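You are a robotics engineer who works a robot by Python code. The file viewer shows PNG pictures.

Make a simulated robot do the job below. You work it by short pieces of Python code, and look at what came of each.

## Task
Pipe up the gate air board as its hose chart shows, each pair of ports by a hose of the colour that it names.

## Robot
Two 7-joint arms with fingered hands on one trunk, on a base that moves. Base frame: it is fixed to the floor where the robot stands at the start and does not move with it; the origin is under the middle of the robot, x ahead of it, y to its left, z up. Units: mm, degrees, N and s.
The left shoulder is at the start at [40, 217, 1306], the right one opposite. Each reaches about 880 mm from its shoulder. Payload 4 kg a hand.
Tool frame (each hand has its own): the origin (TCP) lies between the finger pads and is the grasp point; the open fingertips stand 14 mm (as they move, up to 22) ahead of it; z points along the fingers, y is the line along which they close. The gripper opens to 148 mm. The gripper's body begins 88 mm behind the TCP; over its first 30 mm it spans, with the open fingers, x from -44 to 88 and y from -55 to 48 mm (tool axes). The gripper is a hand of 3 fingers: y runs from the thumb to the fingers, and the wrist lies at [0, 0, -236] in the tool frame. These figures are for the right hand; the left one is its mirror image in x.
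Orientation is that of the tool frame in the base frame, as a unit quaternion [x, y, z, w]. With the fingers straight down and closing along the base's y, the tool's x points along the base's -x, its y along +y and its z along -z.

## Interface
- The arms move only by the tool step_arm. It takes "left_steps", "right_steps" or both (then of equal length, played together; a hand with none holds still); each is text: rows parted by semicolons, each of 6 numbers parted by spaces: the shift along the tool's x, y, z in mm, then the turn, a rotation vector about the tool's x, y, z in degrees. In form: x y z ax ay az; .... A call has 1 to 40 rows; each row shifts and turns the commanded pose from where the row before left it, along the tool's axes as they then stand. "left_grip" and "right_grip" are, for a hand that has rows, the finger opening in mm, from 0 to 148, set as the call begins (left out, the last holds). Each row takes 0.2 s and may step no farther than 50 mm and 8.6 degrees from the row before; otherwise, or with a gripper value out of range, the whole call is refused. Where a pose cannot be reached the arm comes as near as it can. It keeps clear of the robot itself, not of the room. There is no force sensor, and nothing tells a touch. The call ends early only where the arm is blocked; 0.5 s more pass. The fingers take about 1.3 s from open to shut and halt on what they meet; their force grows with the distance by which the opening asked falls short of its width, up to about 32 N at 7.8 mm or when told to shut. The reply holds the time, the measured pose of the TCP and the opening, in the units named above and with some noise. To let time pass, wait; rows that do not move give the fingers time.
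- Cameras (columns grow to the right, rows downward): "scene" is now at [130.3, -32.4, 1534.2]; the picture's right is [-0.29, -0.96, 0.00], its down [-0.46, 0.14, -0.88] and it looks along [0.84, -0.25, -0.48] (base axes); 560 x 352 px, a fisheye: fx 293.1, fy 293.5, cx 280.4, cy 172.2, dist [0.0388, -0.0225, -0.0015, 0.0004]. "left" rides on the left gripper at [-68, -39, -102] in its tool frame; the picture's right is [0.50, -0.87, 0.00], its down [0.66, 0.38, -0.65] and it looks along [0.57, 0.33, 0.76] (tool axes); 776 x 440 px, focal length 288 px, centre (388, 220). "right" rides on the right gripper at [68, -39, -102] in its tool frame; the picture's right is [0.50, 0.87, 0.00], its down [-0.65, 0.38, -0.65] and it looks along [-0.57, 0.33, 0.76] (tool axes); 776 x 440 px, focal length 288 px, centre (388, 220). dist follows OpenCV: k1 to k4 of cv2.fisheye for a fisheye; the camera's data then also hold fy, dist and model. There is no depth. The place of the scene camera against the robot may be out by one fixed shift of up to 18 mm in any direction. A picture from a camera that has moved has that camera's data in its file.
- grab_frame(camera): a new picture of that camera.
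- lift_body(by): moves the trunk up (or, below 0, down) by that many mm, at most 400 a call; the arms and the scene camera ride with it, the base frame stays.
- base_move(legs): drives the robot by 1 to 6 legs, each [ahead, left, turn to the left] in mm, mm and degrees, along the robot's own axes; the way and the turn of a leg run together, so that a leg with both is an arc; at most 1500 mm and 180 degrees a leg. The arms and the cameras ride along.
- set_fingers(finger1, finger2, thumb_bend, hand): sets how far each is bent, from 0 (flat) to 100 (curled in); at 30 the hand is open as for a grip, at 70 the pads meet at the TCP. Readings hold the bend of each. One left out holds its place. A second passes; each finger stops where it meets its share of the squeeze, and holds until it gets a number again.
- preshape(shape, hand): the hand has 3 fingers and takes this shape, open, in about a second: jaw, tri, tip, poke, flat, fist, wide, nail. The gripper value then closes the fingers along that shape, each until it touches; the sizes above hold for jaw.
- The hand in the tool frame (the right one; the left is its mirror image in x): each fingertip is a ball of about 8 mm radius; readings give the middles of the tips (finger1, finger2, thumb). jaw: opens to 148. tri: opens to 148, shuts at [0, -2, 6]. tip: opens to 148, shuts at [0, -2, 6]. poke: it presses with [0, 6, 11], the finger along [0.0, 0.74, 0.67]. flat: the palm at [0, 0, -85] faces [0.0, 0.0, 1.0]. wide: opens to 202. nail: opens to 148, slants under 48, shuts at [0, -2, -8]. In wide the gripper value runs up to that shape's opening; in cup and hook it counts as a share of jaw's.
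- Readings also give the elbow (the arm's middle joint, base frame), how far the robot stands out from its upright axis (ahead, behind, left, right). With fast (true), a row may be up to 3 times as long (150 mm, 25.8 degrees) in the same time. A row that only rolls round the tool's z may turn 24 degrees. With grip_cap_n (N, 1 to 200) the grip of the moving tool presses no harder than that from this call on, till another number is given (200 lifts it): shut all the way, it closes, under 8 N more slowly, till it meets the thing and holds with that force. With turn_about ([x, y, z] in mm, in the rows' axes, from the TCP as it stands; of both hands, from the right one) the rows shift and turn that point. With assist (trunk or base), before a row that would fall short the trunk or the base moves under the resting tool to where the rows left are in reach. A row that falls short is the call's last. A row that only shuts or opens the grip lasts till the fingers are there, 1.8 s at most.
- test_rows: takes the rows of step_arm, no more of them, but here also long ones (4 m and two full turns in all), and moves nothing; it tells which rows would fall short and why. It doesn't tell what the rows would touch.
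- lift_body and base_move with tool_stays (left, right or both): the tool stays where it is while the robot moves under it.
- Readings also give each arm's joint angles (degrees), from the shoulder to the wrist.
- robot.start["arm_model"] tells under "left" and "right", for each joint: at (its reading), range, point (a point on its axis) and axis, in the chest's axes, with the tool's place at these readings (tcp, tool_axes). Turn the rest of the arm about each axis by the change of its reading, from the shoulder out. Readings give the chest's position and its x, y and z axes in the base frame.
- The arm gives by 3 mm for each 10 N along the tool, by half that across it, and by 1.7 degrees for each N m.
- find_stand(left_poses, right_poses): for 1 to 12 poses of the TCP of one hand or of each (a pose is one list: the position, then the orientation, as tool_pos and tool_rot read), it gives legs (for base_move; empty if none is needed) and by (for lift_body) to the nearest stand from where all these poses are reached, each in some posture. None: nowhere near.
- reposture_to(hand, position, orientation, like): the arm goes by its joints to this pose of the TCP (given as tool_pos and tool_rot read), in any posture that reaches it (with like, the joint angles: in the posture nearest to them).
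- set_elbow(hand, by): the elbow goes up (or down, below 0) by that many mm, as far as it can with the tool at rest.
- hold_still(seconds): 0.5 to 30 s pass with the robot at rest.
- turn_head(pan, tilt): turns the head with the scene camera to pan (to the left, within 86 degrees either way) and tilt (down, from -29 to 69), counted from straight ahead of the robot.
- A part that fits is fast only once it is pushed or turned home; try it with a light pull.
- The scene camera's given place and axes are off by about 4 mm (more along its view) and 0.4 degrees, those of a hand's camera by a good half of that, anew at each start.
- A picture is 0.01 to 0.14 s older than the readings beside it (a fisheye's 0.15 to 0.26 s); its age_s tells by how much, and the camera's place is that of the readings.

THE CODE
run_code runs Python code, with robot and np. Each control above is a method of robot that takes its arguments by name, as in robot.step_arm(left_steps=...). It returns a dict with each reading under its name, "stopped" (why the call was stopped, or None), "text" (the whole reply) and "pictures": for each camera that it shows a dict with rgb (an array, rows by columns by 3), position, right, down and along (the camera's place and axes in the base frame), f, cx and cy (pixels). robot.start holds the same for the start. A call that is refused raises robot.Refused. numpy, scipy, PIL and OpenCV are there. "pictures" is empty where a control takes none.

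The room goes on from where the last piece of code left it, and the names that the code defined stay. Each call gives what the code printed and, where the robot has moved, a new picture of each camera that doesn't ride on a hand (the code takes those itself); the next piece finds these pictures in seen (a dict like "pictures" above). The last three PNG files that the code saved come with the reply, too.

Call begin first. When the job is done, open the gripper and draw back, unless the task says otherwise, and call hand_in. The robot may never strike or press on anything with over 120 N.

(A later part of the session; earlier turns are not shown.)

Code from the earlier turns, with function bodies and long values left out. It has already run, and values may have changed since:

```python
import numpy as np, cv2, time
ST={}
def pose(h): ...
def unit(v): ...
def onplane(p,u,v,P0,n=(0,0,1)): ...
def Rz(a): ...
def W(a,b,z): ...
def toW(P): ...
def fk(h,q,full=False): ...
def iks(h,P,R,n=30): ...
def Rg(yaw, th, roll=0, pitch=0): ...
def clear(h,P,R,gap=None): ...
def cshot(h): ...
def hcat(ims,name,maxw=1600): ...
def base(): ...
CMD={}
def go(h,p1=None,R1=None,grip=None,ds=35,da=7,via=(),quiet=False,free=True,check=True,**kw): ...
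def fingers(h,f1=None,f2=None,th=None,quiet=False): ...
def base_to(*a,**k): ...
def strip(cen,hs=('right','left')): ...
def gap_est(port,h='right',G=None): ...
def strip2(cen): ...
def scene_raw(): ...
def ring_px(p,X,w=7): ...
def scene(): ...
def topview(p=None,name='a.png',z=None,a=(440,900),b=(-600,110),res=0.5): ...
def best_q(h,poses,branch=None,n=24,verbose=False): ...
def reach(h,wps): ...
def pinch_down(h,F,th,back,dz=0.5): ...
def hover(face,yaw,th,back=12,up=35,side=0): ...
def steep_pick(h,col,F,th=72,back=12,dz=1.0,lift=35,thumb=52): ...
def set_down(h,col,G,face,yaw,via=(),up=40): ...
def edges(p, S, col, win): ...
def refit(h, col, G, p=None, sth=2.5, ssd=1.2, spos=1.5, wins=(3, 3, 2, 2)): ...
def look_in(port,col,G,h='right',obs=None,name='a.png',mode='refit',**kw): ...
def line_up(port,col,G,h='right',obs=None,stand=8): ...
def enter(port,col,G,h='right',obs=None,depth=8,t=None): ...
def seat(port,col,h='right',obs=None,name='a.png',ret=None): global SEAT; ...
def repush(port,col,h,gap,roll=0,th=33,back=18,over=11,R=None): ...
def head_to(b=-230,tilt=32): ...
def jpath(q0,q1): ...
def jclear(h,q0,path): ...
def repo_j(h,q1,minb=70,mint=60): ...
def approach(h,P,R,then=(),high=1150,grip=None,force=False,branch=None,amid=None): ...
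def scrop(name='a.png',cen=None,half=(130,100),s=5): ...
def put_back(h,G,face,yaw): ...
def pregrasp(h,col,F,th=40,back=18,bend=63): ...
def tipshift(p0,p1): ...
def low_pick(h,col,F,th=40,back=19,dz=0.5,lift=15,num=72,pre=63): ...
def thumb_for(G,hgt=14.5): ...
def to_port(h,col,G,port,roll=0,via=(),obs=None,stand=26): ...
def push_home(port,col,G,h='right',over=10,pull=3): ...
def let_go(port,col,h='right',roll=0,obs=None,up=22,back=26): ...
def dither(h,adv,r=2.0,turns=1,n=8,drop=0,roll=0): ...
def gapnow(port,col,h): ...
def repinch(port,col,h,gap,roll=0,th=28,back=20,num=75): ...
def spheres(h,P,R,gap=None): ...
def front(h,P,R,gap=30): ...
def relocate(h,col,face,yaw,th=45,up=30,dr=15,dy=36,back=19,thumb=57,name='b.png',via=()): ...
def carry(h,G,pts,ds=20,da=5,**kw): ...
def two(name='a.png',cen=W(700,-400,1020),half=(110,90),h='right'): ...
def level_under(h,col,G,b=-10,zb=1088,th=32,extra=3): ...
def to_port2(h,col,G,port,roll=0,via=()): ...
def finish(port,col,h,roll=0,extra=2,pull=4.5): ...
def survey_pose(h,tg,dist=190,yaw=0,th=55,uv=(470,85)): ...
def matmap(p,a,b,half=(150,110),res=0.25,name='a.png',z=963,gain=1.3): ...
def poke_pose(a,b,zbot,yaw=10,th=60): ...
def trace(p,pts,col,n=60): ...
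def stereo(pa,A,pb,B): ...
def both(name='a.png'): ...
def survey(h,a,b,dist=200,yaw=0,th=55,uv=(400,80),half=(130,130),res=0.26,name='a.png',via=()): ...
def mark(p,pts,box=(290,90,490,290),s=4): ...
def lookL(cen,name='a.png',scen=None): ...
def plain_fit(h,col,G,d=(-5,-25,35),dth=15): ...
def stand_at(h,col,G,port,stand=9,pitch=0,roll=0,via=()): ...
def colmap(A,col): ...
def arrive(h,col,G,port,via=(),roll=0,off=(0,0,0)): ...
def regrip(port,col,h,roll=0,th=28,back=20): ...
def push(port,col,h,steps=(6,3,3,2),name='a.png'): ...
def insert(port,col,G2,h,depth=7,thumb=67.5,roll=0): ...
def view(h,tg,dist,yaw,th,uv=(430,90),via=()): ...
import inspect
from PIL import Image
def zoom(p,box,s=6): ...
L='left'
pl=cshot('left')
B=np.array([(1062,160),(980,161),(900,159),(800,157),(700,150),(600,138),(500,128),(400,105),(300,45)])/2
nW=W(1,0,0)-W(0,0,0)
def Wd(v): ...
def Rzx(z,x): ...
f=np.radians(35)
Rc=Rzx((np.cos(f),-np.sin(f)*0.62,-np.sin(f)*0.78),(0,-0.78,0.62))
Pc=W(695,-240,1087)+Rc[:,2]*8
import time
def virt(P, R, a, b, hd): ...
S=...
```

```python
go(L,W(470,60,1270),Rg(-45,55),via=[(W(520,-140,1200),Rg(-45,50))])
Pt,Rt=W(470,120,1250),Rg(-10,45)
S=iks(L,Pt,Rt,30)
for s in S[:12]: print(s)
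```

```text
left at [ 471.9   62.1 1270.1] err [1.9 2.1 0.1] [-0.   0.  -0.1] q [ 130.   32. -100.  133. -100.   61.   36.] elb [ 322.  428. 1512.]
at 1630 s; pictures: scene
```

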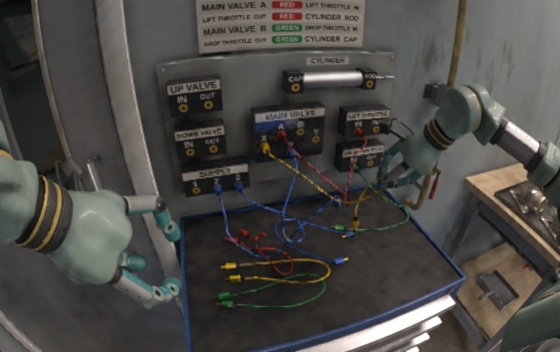

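```python
base_to(90,-165,0,tool_stays='right')
print(toW(pose('right')[0]),toW(pose('left')[0]), ST['right_joints'] if 'right_joints' in ST else [k for k in ST])
print({k:toW(CMD[k][0]) for k in CMD})
```

```text
base [  93.5 -164.2    0.1] None
[ 644.3 -373.5 1195.5] [ 468.9 -163.4 1269.6] ['stopped', 'time', 'left_tool_pos', 'left_tool_rot', 'left_finger_gap', 'left_shape', 'left_bend', 'left_fingertips', 'left_joint angles', 'left_elbow', 'right_tool_pos', 'right_tool_rot', 'right_finger_gap', 'right_shape', 'right_bend', 'right_fingertips', 'right_joint angles', 'right_elbow', 'trunk travel left (down, up)', 'robot x, y, heading', 'stands out', 'chest position', 'chest axes', 'head pan, tilt', "left joints allow a turn about the tool's z of", 'taken', "right joints allow a turn about the tool's z of", 'left hand out of reach, approached as far as the arm can', 'right hand out of reach, approached as far as the arm can']
{'left': array([ 468.9, -163.4, 1269.6]), 'right': array([ 644.3, -373.5, 1195.5])}
at 1636 s; pictures: scene
```

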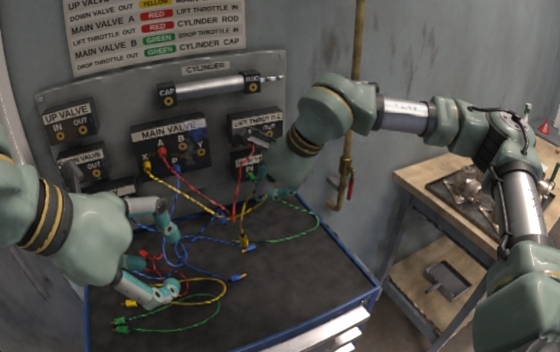

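```python
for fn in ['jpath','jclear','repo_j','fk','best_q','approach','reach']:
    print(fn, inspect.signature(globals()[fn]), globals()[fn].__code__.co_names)
q0=np.array(ST['left_joint angles']); print(q0)
Pp=W(540,-110,1220); 
S=iks(L,Pp,Rg(-30,50),30)
for s in S[:12]: print(s)
```

```text
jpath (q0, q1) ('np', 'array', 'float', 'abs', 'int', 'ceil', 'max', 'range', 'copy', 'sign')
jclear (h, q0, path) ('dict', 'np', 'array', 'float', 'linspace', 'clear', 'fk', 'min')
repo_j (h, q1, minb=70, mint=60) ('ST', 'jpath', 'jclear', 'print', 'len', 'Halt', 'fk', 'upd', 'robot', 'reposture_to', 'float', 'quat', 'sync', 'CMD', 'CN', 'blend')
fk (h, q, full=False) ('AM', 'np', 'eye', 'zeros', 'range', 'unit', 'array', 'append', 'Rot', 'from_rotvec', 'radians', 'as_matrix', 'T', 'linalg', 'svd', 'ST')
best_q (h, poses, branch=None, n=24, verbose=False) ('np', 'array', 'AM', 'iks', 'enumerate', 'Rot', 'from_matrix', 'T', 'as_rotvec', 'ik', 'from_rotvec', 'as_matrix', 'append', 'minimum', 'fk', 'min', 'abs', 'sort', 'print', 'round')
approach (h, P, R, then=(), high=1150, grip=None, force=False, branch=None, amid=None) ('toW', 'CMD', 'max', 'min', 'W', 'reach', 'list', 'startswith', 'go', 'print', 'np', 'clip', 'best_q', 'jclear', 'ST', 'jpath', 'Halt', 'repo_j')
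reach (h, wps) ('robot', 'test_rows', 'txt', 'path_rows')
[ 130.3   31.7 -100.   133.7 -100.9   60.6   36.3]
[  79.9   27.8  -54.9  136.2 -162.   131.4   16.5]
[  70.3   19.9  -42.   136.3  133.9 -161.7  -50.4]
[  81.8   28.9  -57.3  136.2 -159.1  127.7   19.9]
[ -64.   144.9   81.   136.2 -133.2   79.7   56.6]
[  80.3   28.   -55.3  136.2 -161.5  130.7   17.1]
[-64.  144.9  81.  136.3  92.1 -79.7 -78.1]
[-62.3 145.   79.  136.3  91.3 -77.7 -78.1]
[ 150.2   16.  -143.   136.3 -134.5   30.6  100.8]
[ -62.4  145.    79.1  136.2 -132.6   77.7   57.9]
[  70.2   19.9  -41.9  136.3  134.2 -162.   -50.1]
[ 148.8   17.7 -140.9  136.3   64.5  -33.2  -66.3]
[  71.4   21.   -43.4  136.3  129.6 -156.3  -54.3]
at 1636 s; pictures: none, as the robot has not moved
```

```python
def showpath(h,q1):
    q0=np.array(ST[h+'_joint angles']); pa=jpath(q0,q1); print('legs',len(pa),'clear',jclear(h,q0,pa))
    qa=q0
    for qb in pa:
        for t in np.linspace(0,1,5)[1:]:
            print('  ',toW(fk(h,qa+(np.array(qb)-qa)*t)[0]),end='')
        print(); qa=np.array(qb)
Pp=W(570,-170,1160)
S=iks(L,Pp,Rc,30)
for s in S[:12]: print(s)
r=best_q(L,[(Pp,Rc),(Pc,Rc),(Pc+W(0,0,80)-W(0,0,0),Rc)],branch=-1,verbose=True); print(r)
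```

```text
[ 26.9  -9.9 -29.7 140.4 126.3 133.9   1.2]
[  21.3  -21.   -22.1  140.4   38.6 -130.9  -97.3]
[  44.1   10.9  -50.4  140.5   55.7 -132.3  -45.7]
[  32.7   -1.   -37.1  140.5   50.6 -134.8  -65.2]
[  32.1   -1.9  -36.3  140.4   50.1 -134.7  -66.6]
[  29.4   -5.8  -32.9  140.4   47.9 -134.5  -73. ]
[ 129.5   -3.2 -144.9  140.5   38.6  -86.7   44.2]
[ 28.6  -7.  -31.9 140.4 127.4 134.4   5.2]
[  25.8  -11.7  -28.4  140.5   44.4 -133.6  -82.5]
[  54.    17.5  -61.4  140.5   57.4 -128.4  -33.6]
    0 [ 130.   -3. -145.  140.   39.  -87.   44.]
    -15 [  44.   11.  -50.  140.   56. -132.  -46.]
    -32 [  33.   -1.  -37.  140.   51. -135.  -65.]
    -32 [  32.   -2.  -36.  140.   50. -135.  -67.]
[ 129.5   -3.2 -144.9  140.5   38.6  -86.7   44.2]
at 1636 s; pictures: none, as the robot has not moved
```

```python
showpath(L,np.array([44.1,10.9,-50.4,140.5,55.7,-132.3,-45.7]))
showpath(L,np.array([129.5,-3.2,-144.9,140.5,38.6,-86.7,44.2]))
# staying on the positive branch, with less roll?
for phi,rz in ((35,0.62),(45,0.62),(45,0.3),(55,0.3),(55,0.62)):
    f=np.radians(phi)
    R_=Rzx((np.cos(f),-np.sin(f)*0.62,-np.sin(f)*0.78),(0,-0.78,rz))
    P_=W(695,-240,1087)+R_[:,2]*8
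    print(phi,rz, reach(L,[(P_-R_[:,2]*90,R_),(P_,R_)])[:160])
```

```text
legs 4 clear {'board': 243.8, 'table': 151.9}
   [ 421.9 -229.8 1266.6]   [ 371.4 -280.1 1283.2]   [ 324.8 -308.  1321.8]   [ 293.3 -310.  1375.6]
   [ 281.7 -302.7 1389.4]   [ 287.3 -303.  1402.6]   [ 300.1 -309.2 1400.8]   [ 304.4 -313.9 1382.5]
   [ 337.1 -327.1 1350.9]   [ 374.  -332.8 1320.9]   [ 413.5 -329.6 1292.1]   [ 453.3 -316.7 1264.1]
   [ 491.2 -293.9 1236.6]   [ 524.8 -261.1 1209.8]   [ 551.6 -219.4 1183.9]   [ 569.6 -170.3 1159.9]
legs 4 clear {'board': 243.6, 'table': 129.7}
   [ 447.5 -197.4 1248.3]   [ 422.9 -225.2 1224.3]   [ 392.5 -245.  1202. ]   [ 358.3 -256.5 1183.1]
   [ 342.2 -261.  1191.1]   [ 341.7 -270.6 1201.7]   [ 354.5 -276.1 1204.6]   [ 369.5 -270.4 1195.5]
   [ 399.8 -259.1 1169. ]   [ 430.1 -245.  1148.8]   [ 459.6 -229.4 1135.3]   [ 487.6 -213.6 1128.5]
   [ 513.3 -198.8 1128.2]   [ 536.1 -186.  1133.9]   [ 555.1 -176.1 1144.8]   [ 569.8 -169.9 1159.8]
35 0.62 every row is in reach
left fingertips at the last pose, as now bent (base frame): [[732.0, -76.0, 1052.0], [741.0, -121.0, 1088.0], [759.0, -67.0, 1103.0]]
45 0.62 every row is in reach
left fingertips at the last pose, as now bent (base frame): [[728.0, -77.0, 1052.0], [737.0, -122.0, 1088.0], [763.0, -70.0, 1098.0]]
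45 0.3 left hand would fall short: row 3, 4 (row 3: joint 5 at its end (1 is at the shoulder); short by 35.0 mm and 9.0 degrees; another posture of the arm reaches the
55 0.3 every row is in reach
left fingertips at the last pose, as now bent (base frame): [[728.0, -73.0, 1053.0], [730.0, -122.0, 1084.0], [766.0, -78.0, 1097.0]]
55 0.62 every row is in reach
left fingertips at the last pose, as now bent (base frame): [[724.0, -78.0, 1052.0], [734.0, -122.0, 1089.0], [766.0, -73.0, 1093.0]]
at 1636 s; pictures: scene
```

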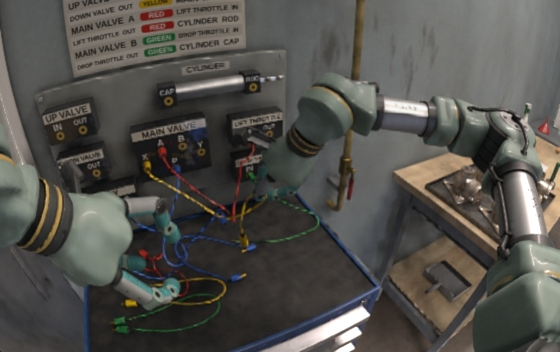

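```python
Pc=W(695,-246,1094)+Rc[:,2]*8
go(L,Pc-Rc[:,2]*90,Rc,ds=25,da=6)
pl3=cshot(L); pr=cshot('right')
Image.fromarray(pl3['rgb']).resize((776*2,440*2),Image.LANCZOS).save('l.png')
Image.fromarray(pr['rgb']).resize((776*2,440*2),Image.LANCZOS).save('r.png')
```

```text
left at [ 629.6 -215.8 1130.5] err [ 1.8  1.  -0.2] [ 0.1  0.1 -0. ] q [ 109.    8. -126.  125.   43.  -86.   12.] elb [ 484.   87. 1407.]
at 1642 s; pictures: scene, l.png, r.png
```

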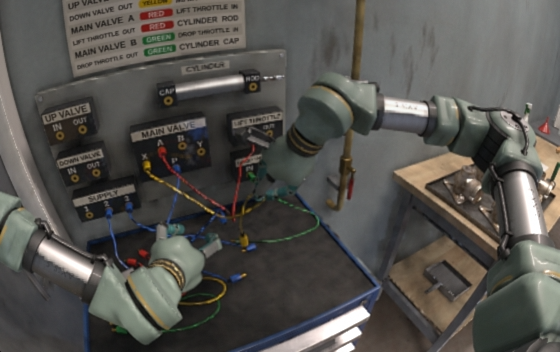

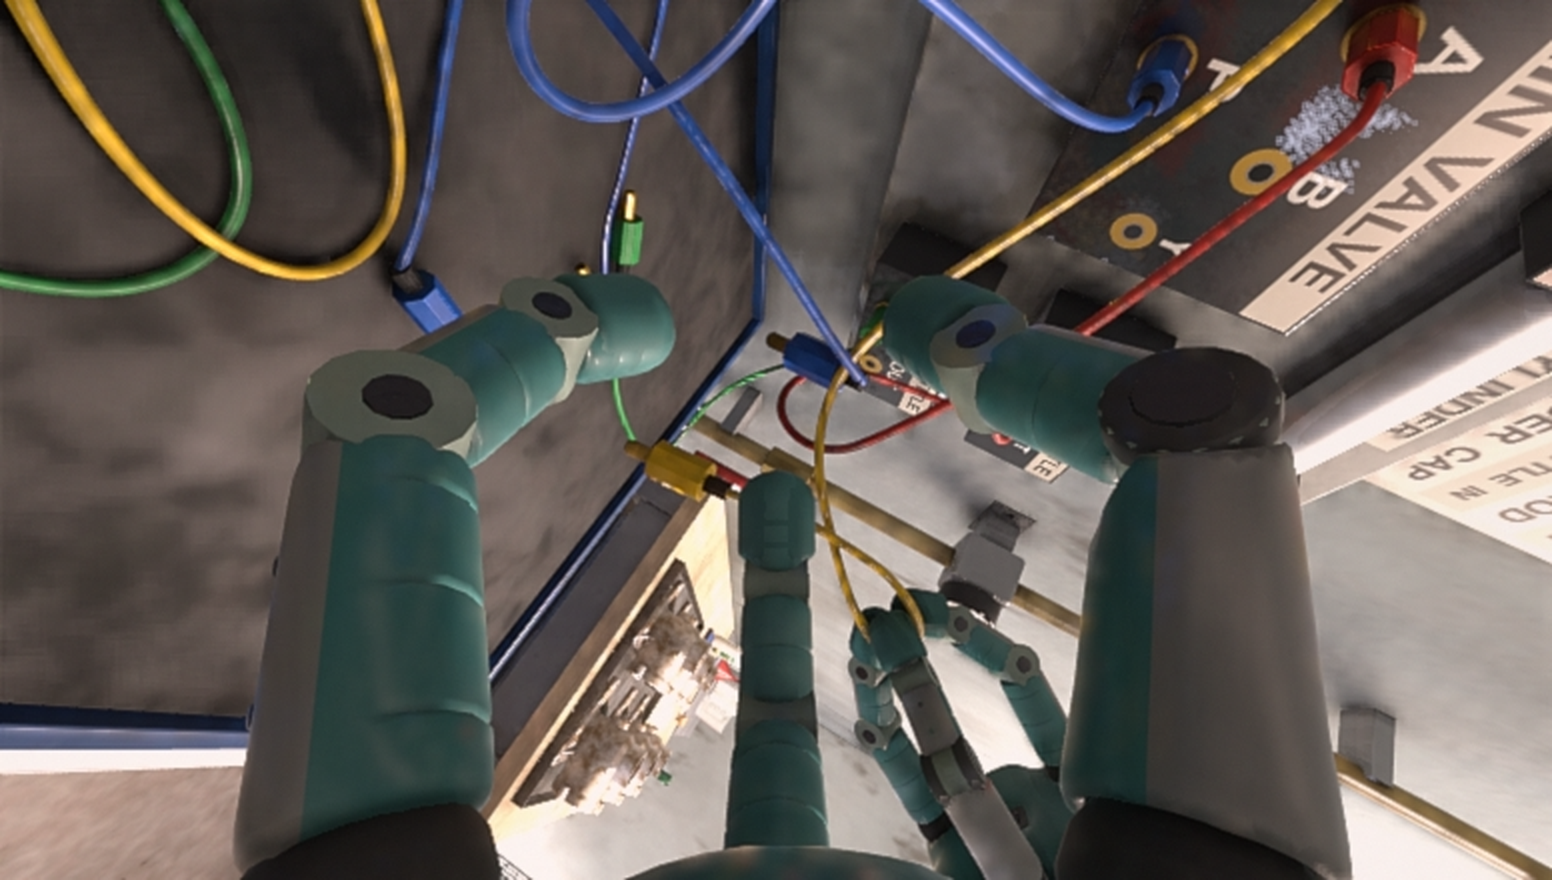

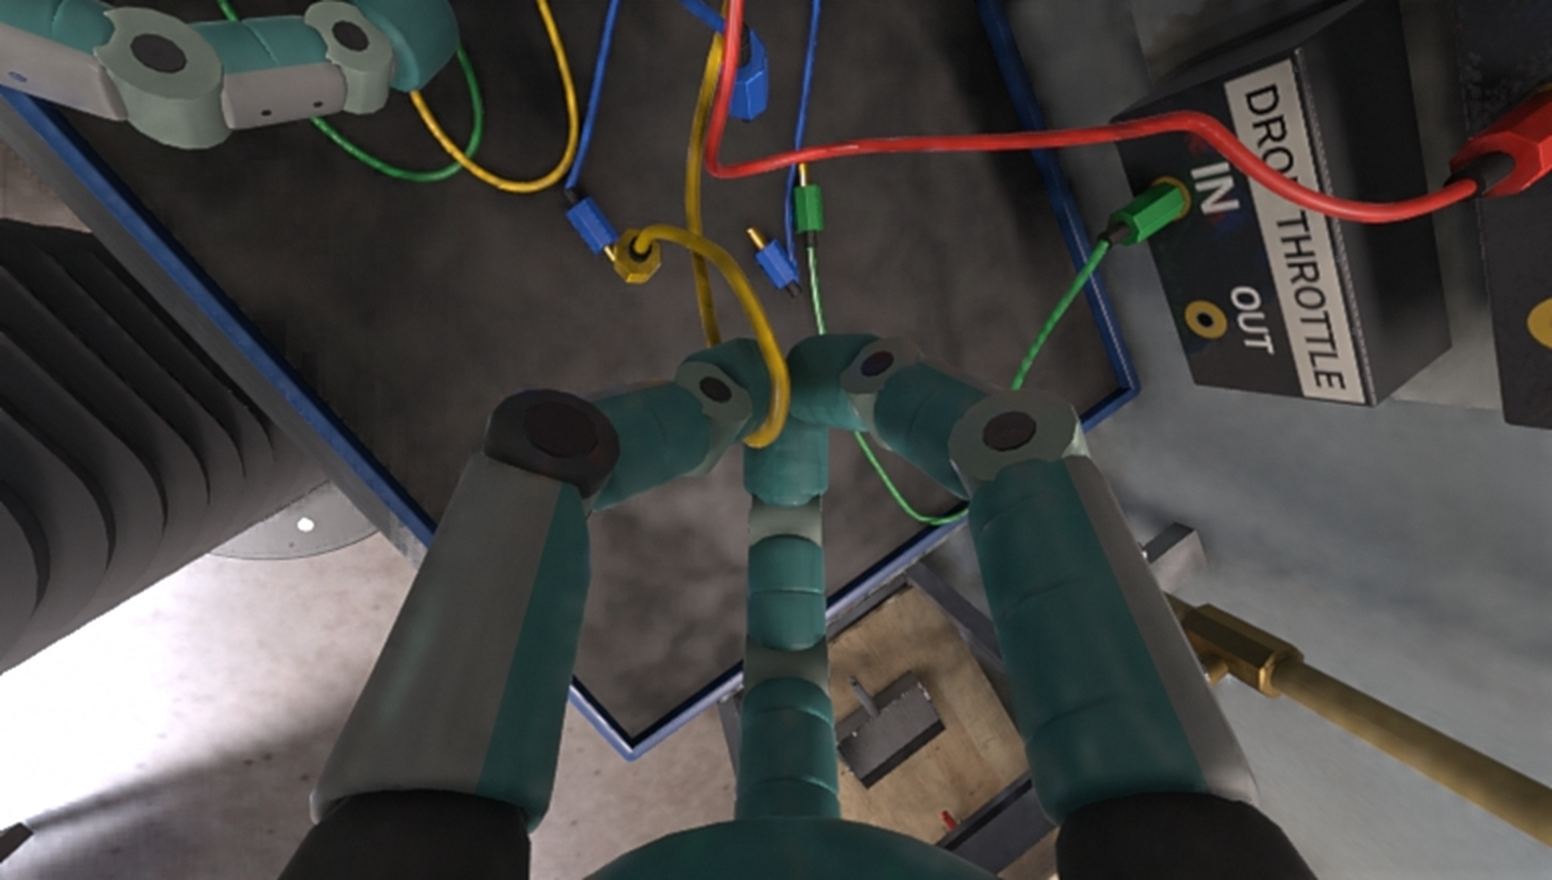

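```python
A=np.array([(862,383),(830,338),(790,277),(750,217),(710,158),(670,104),(600,10)])/2
X=stereo(pl3,A,pl,B); print(X)
print([ (Rc.T@(W(*x[:3])-Pc)).round(1) for x in X])
Bl=np.array([(750,5),(690,70),(650,140),(640,190),(660,240),(700,252),(735,230),(762,170),(760,100),(738,20)])/2
A=np.array([(517,10),(530,70),(570,110),(620,114),(680,90),(760,10)])/2
X2=stereo(pl3,A,pl,Bl); print(X2); print([ (Rc.T@(W(*x[:3])-Pc)).round(1) for x in X2])
```

```text
[[ 698.4 -292.  1130.2    0.1]
 [ 695.8 -271.7 1114.5    0.2]
 [ 694.6 -250.4 1097.1    0.1]
 [ 693.4 -232.5 1082.3    0.3]
 [ 692.5 -216.9 1069.3    0.2]
 [ 693.2 -206.2 1056.5    0.3]
 [ 694.7 -189.3 1035.9    0.1]]
[array([58.5, -1.7, -5. ]), array([32.9, -0.5, -7.3]), array([ 5.4,  0.5, -8.2]), array([-17.9,   1.5,  -8.9]), array([-38.1,   2.5,  -9.3]), array([-54.5,   4.8,  -6.8]), array([-80.6,   8.5,  -2.4])]
[[ 761.4 -245.8  923.8    0.1]
 [ 924.6 -411.5  719.2    0. ]
 [ 654.4 -186.1 1060.3    0.1]
 [ 733.6 -250.8  998.4    0. ]
 [ 651.1 -169.2 1092.8    0. ]
 [ 730.5 -195.5 1062.8    0. ]]
[array([-106.1,   71.2,  122.7]), array([-103.6,  193.7,  407.1]), array([-67.9,  14.3, -47.5]), array([-55.7,  41.7,  68.2]), array([-60.9, -13.3, -70.9]), array([-59. , -26.1,  17.1])]
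at 1642 s; pictures: none, as the robot has not moved
```

```python
Pc2=Pc+Rc[:,0]*3+Rc[:,2]*2
go(L,Pc2,Rc,ds=15)
p1=cshot(L)
fingers(L,73,73,73)
p2=cshot(L)
hcat([Image.fromarray(p1['rgb']),Image.fromarray(p2['rgb'])],'l.png')
zoom(p2,(238,70,538,310),4).save('a.png')
```

```text
left at [ 705.4 -252.7 1090.1] err [ 2.2 -0.8 -1.3] [ 0.1 -0.  -0.1] q [ 102.    5. -125.  104.   36.  -71.    1.] elb [ 496.   64. 1359.]
left bend [70.0, 70.0, 70.0] tips [[-7.8, 3.6, 5.1], [7.6, 4.2, 5.3], [0.3, -6.2, 5.1]]
at 1648 s; pictures: scene, l.png, a.png
```

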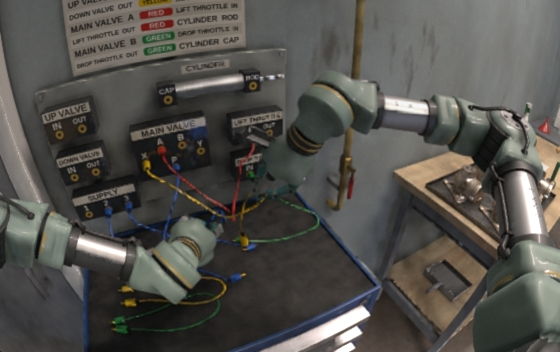

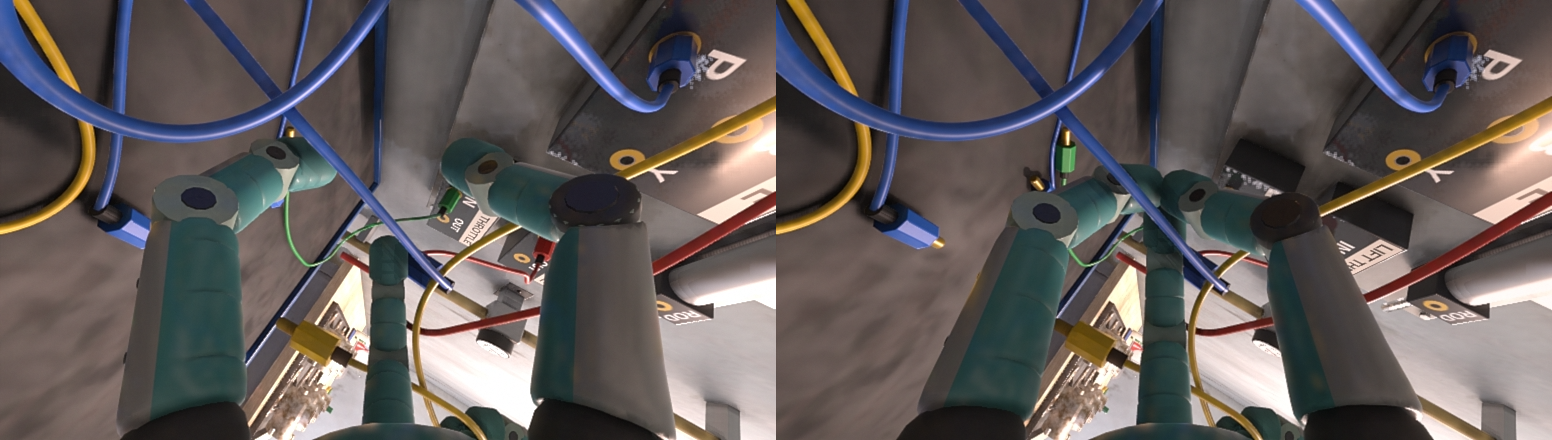

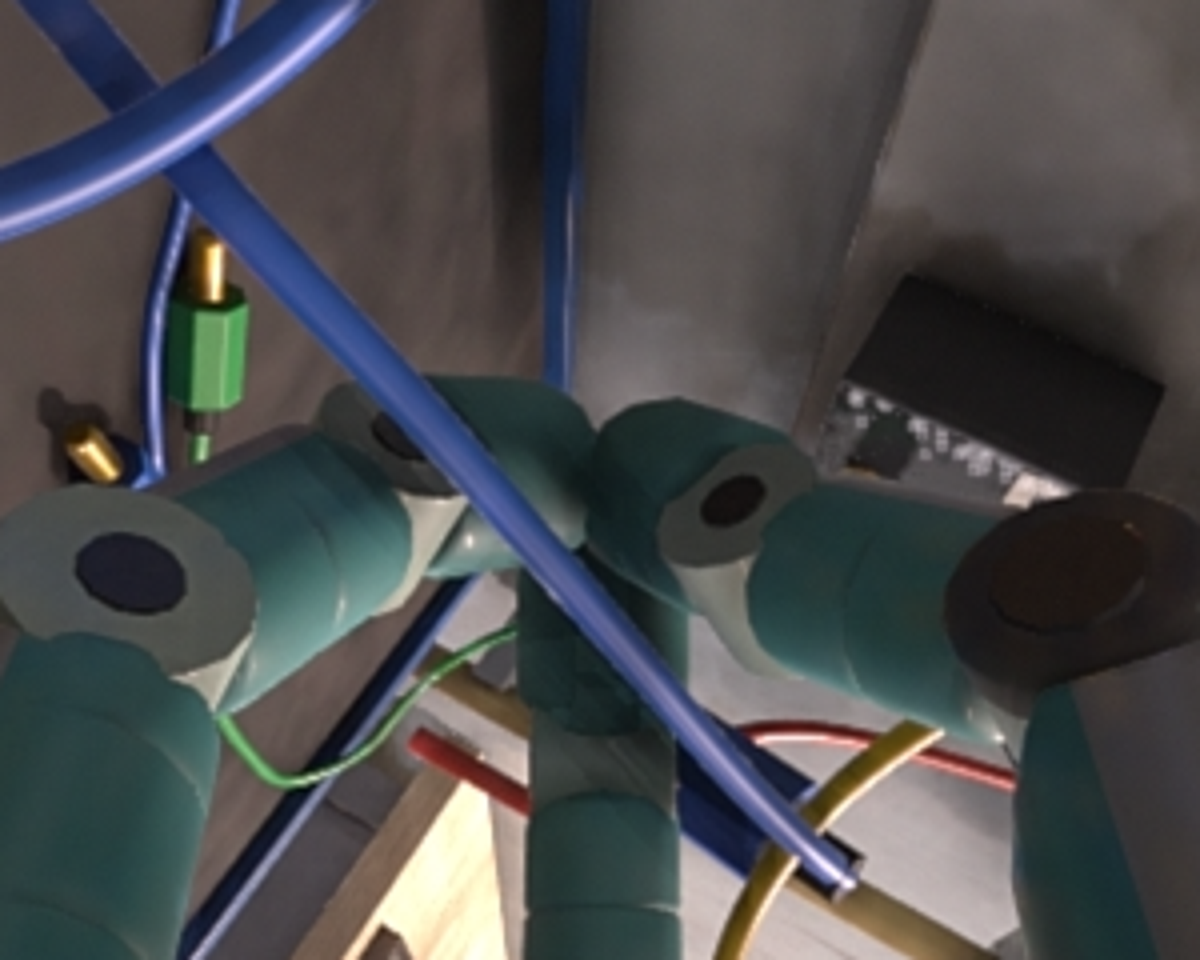

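```python
Rc3=Rzx((0.85,-0.25,-0.45),(-0.05,-0.9,0.42))
go(L,W(695,-250,1118),Rc3,ds=12,da=4)
go('right',W(640,-385,1120),CMD['right'][1],ds=14)
p2=cshot(L); pr=cshot('right')
Image.fromarray(p2['rgb']).resize((776*2,440*2),Image.LANCZOS).save('l.png')
Image.fromarray(pr['rgb']).resize((776*2,440*2),Image.LANCZOS).save('r.png')
```

```text
left at [ 694.9 -250.4 1117.9] err [-0.1 -0.4 -0.1] [-0.3 -0.1 -0. ] q [ 108.   -0. -128.  107.   48.  -78.   -5.] elb [ 482.   31. 1402.]
right at [ 638.8 -386.3 1120.2] err [-1.2 -1.3  0.2] [ 0.1 -0.1 -0.1] q [  99.   58.  -99.  115. -120.   69.  -79.] elb [ 354. -668. 1334.]
at 1653 s; pictures: scene, l.png, r.png
```

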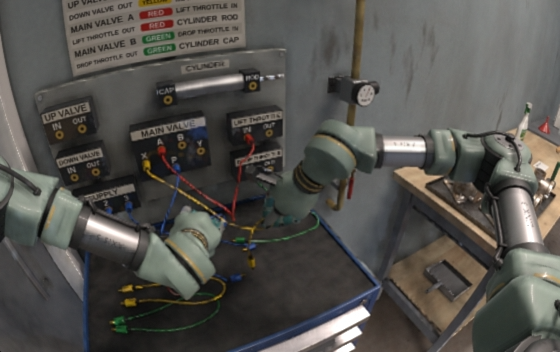

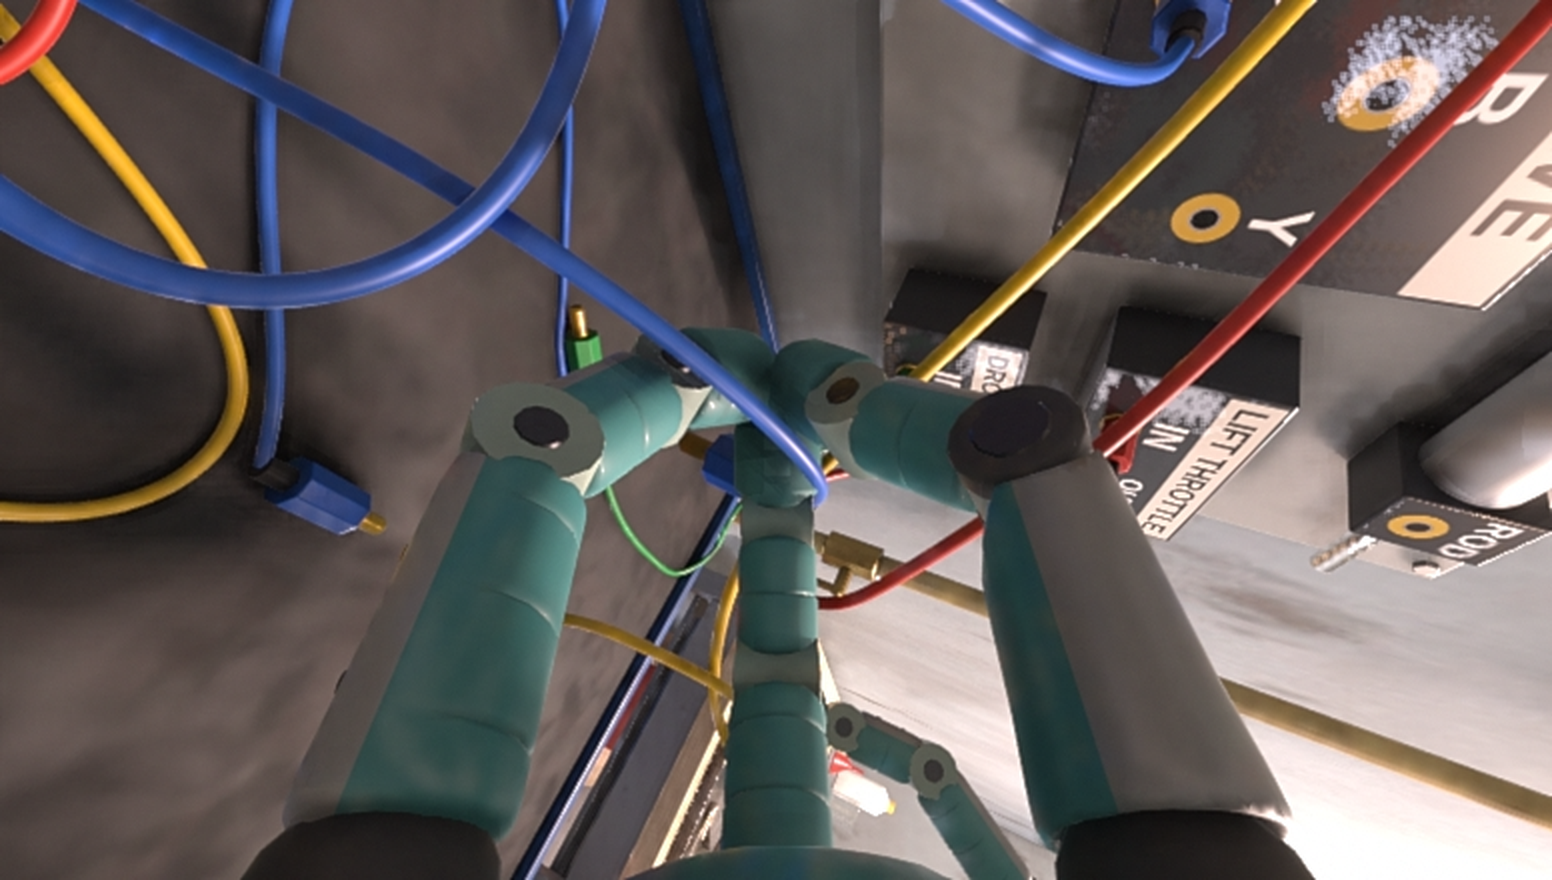

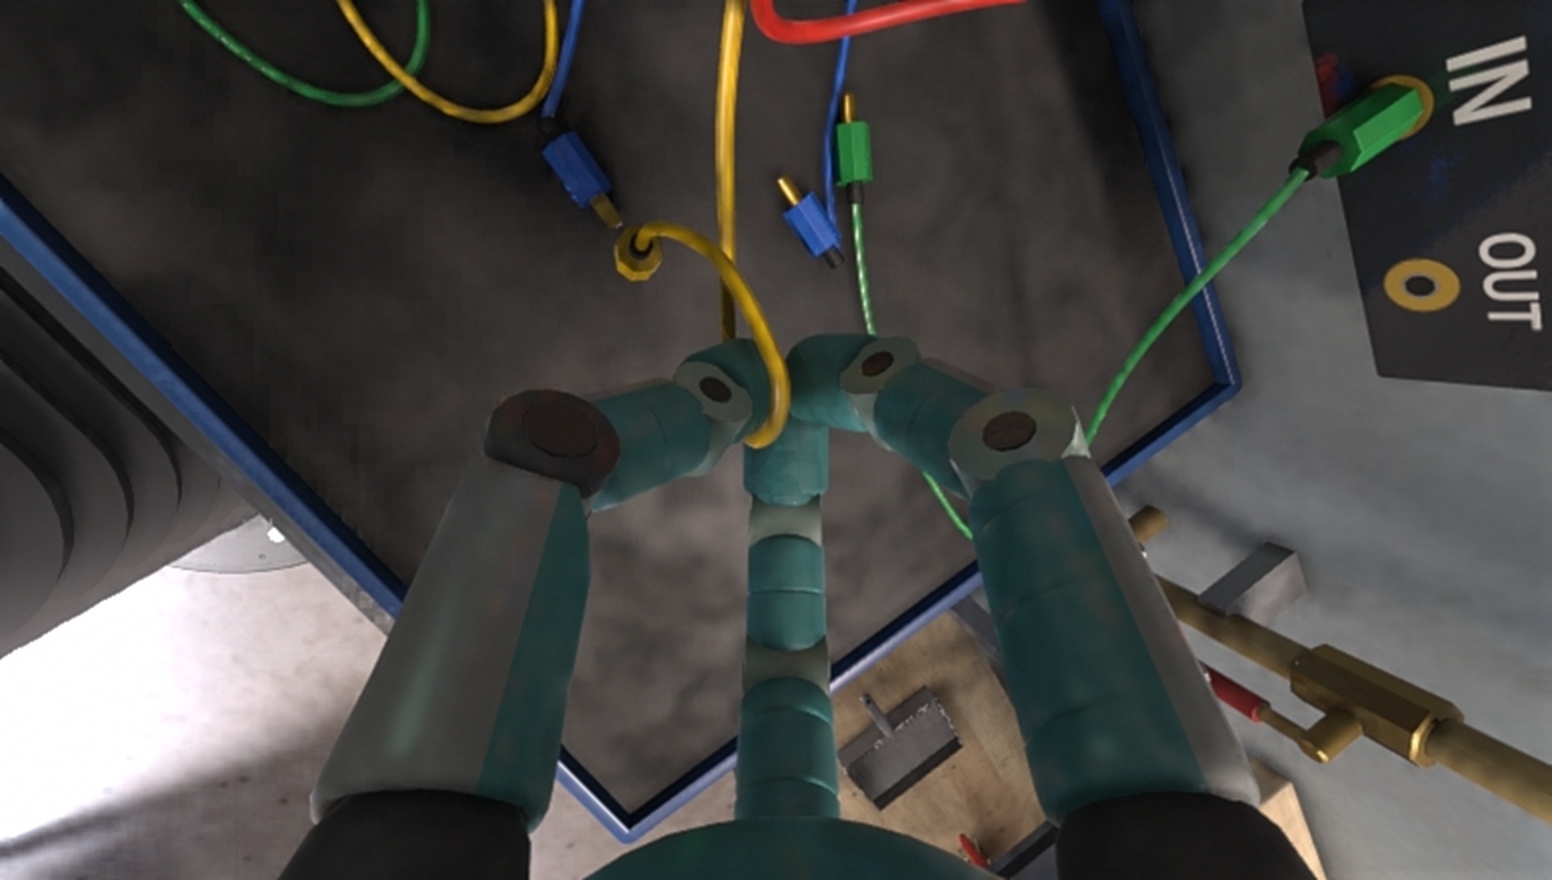

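```python
from scipy.spatial.transform import Rotation as Rot
Pr,Rr=CMD['right']
pr=cshot('right')
ax=np.array(pr['right']); ax=ax/np.linalg.norm(ax)
Rn=Rot.from_rotvec(ax*np.radians(22)).as_matrix()@Rr
print(np.array(pr['along']), Rot.from_rotvec(ax*np.radians(22)).as_matrix()@np.array(pr['along']))
print(reach('right',[(Pr,Rn)])[:200]); print(clear('right',Pr,Rn))
go('right',Pr,Rn,da=5)
pr=cshot('right')
Image.fromarray(pr['rgb']).resize((776*2,440*2),Image.LANCZOS).save('r.png')
```

```text
[ 0.2 -0.3 -0.9] [ 0.3  0.1 -1. ]
every row is in reach
right fingertips at the last pose, as now bent (base frame): [[715.0, -237.0, 1121.0], [709.0, -243.0, 1110.0], [704.0, -233.0, 1117.0]]
{'board': 181.3, 'table': 133.9}
right at [ 637.9 -385.8 1119.8] err [-1.5 -0.1 -0.3] [0.1 0.  0.2] q [  88.   68.  -94.  116. -107.   38.  -86.] elb [ 299. -706. 1294.]
at 1656 s; pictures: scene, r.png
```

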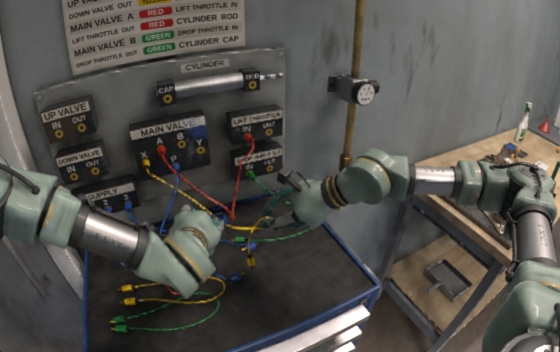

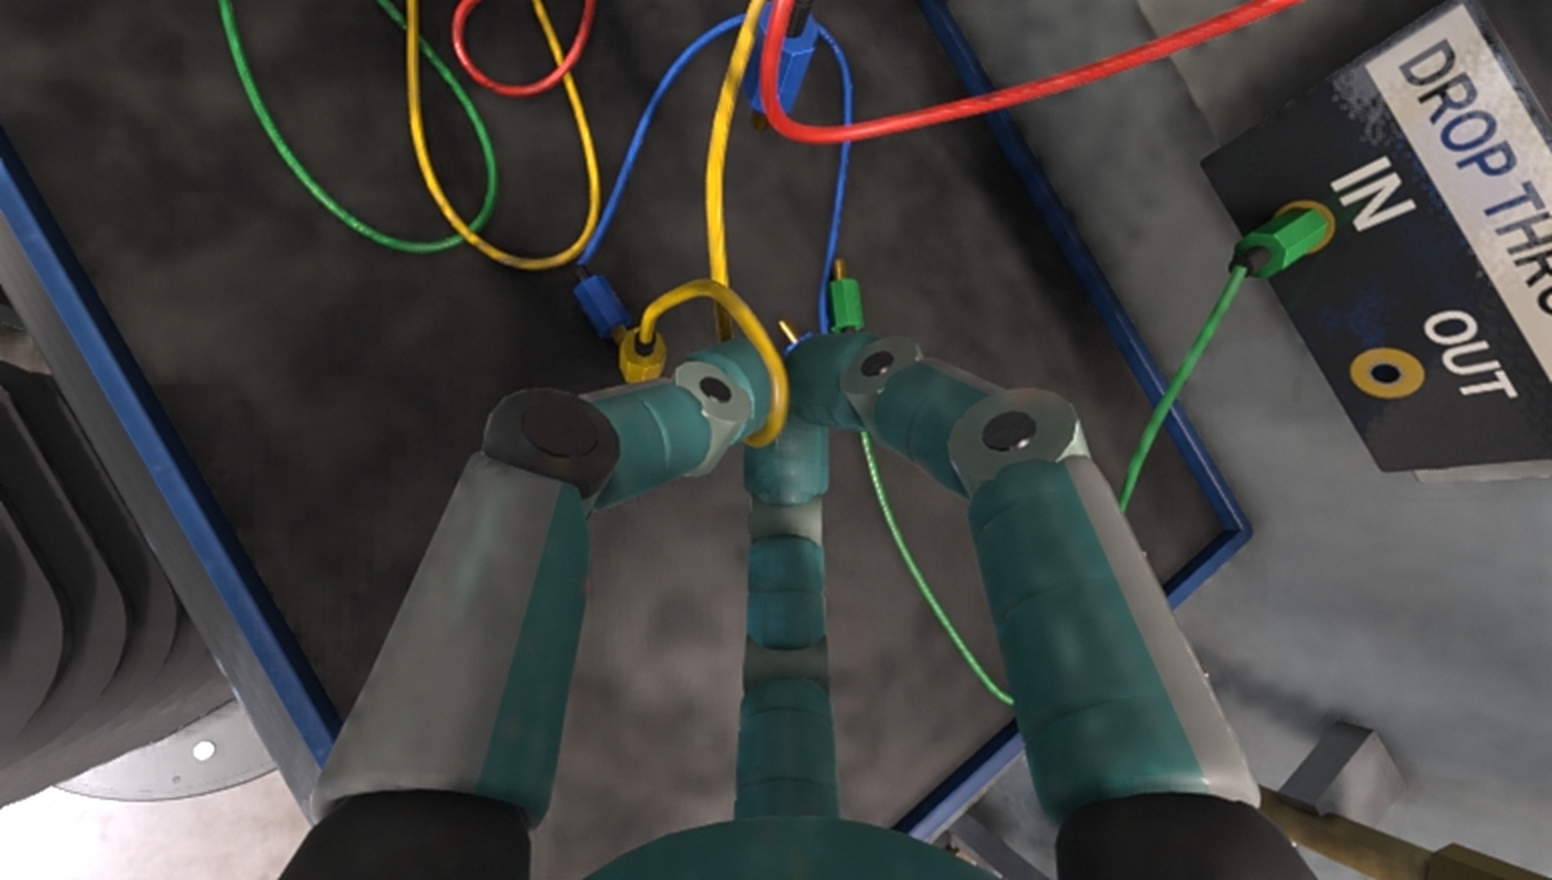

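```python
go(L,W(693,-256,1170),Rc3,ds=12,da=4)
Pr,Rr=CMD['right']
Rn=Rot.from_rotvec(np.array(pr['right'])*np.radians(14)).as_matrix()@Rr
print(reach('right',[(Pr,Rn)])[:60]); go('right',Pr,Rn,da=5)
p2=cshot(L); pr=cshot('right')
Image.fromarray(p2['rgb']).resize((776*2,440*2),Image.LANCZOS).save('l.png')
Image.fromarray(pr['rgb']).resize((776*2,440*2),Image.LANCZOS).save('r.png')
```

```text
left at [ 692.5 -256.3 1170.1] err [-0.5 -0.3  0.1] [-0.3 -0.1 -0.1] q [ 115.    0. -124.  108.   54.  -75.   -9.] elb [ 468.   31. 1441.]
every row is in reach
right fingertips at the last pose, as 
right at [ 638.2 -385.7 1120.1] err [-0.7  0.   0.1] [-0.   0.2 -0. ] q [  76.   71.  -88.  113.  -77.   21. -112.] elb [ 277. -711. 1266.]
at 1662 s; pictures: scene, l.png, r.png
```

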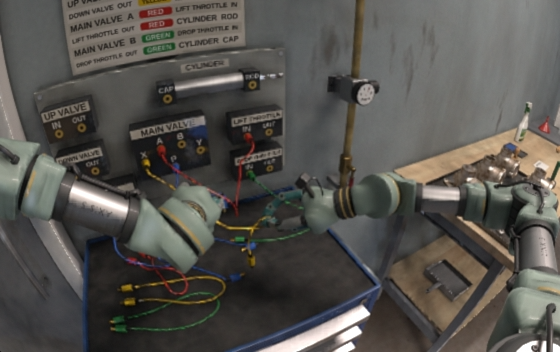

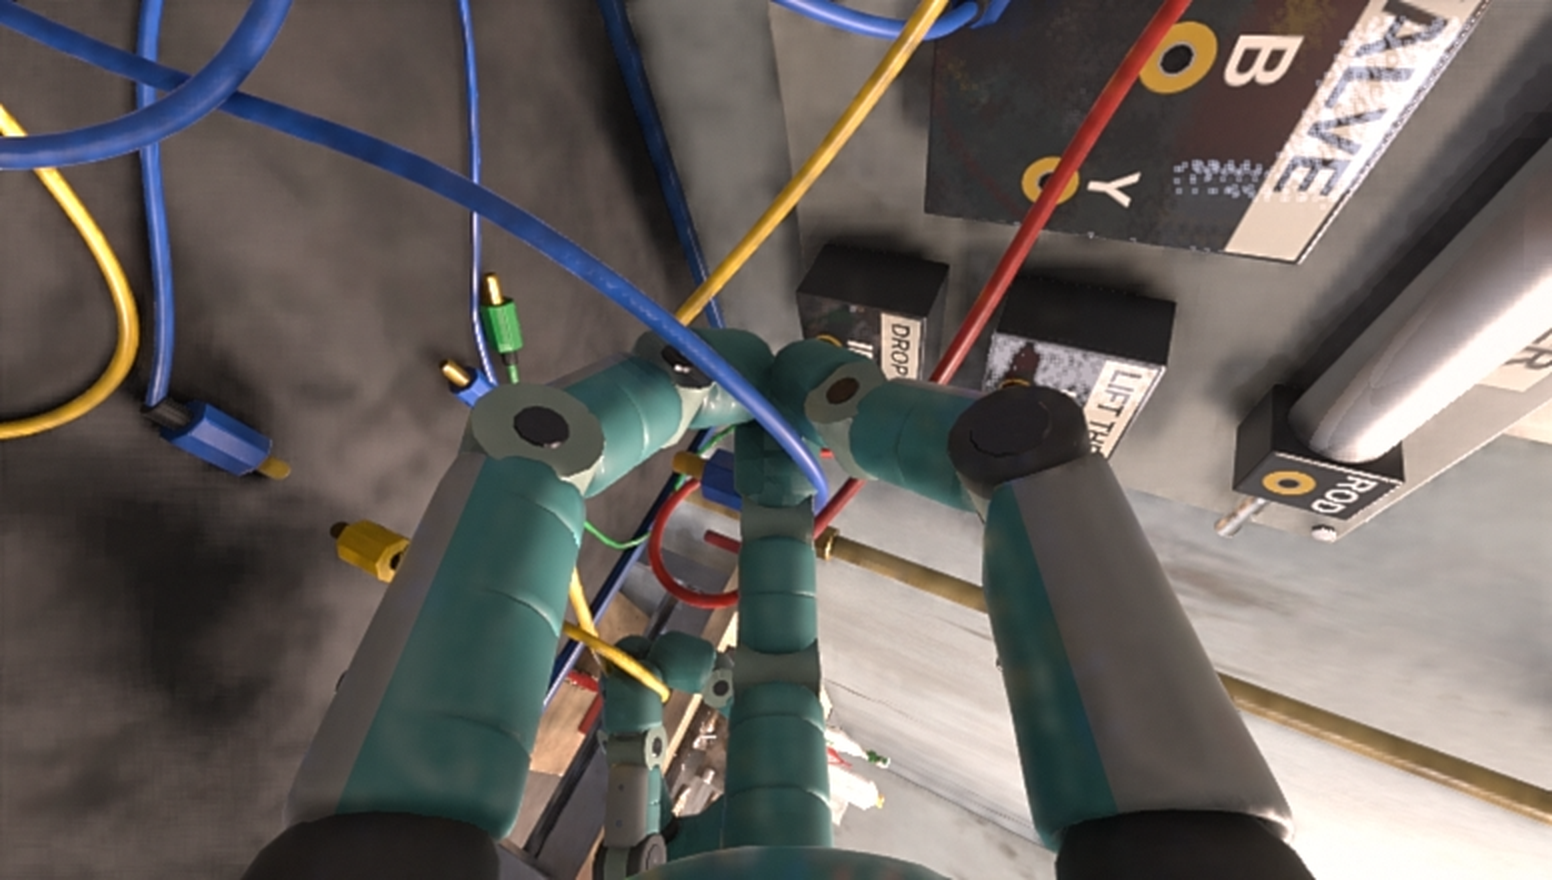

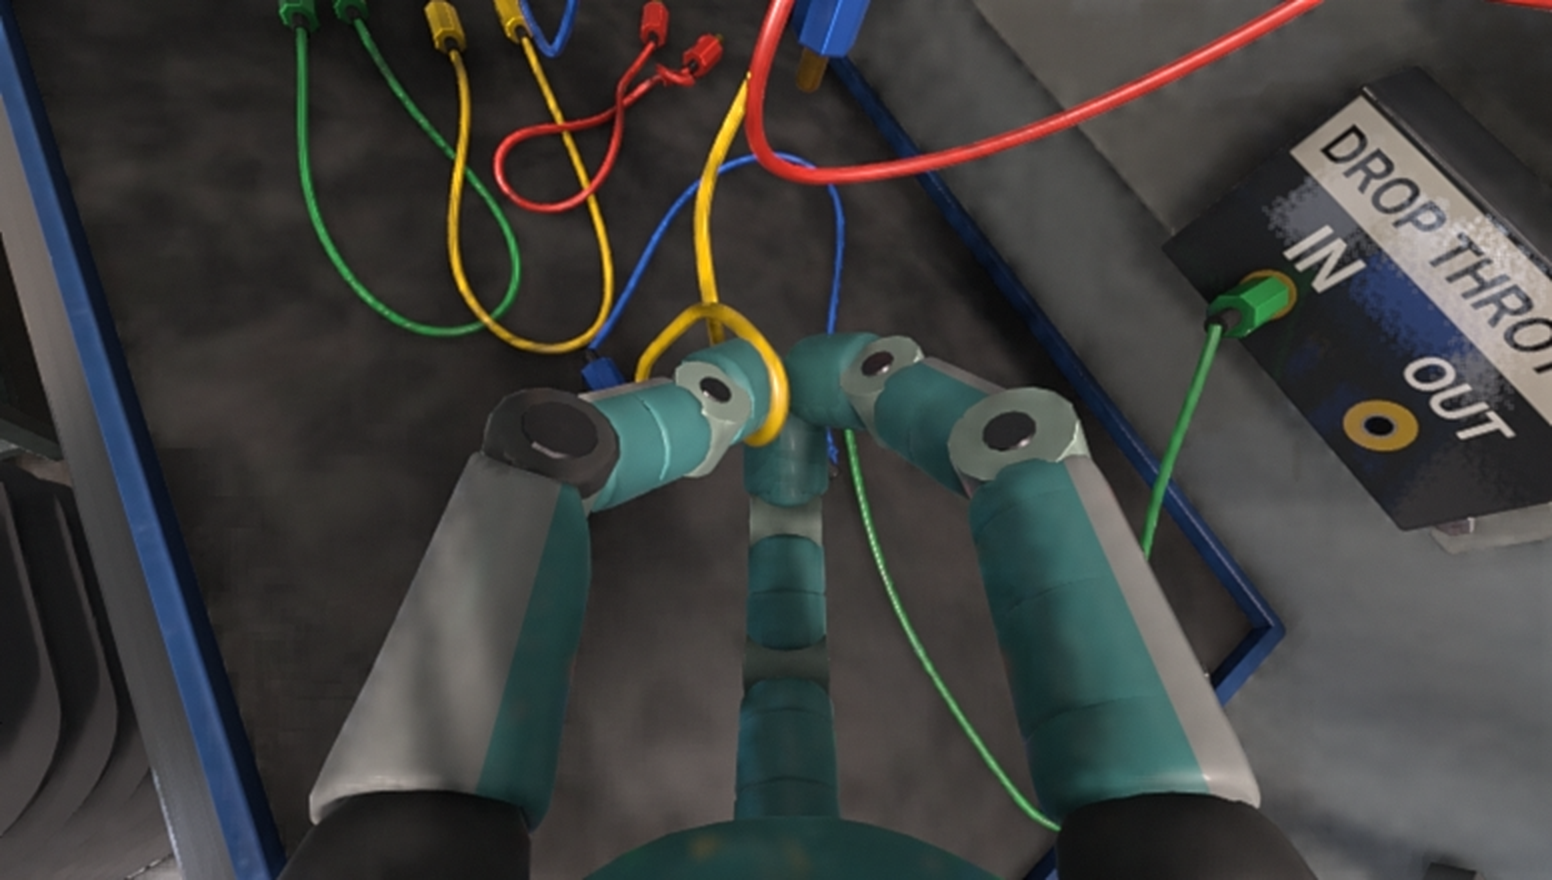

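```python
wps=[(W(620,-245,1175),Rc3),(W(570,-240,1130),Rg(-20,45)),(W(550,-245,1060),Rg(-15,60))]
print(reach(L,wps)[:200])
go(L,*wps[-1],via=wps[:-1],ds=14,da=4)
p2=cshot(L); pr=cshot('right')
Image.fromarray(p2['rgb']).resize((776*2,440*2),Image.LANCZOS).save('l.png')
Image.fromarray(pr['rgb']).resize((776*2,440*2),Image.LANCZOS).save('r.png')
```

```text
every row is in reach
left fingertips at the last pose, as now bent (base frame): [[589.0, -114.0, 1054.0], [589.0, -129.0, 1054.0], [597.0, -122.0, 1060.0]]
left at [ 550.6 -245.4 1060. ] err [ 0.6 -0.4 -0. ] [ 0.2 -0.   0.2] q [ 120.   -8. -127.  115.   83.  -60.  -46.] elb [ 451.  -15. 1466.]
at 1668 s; pictures: scene, l.png, r.png
```

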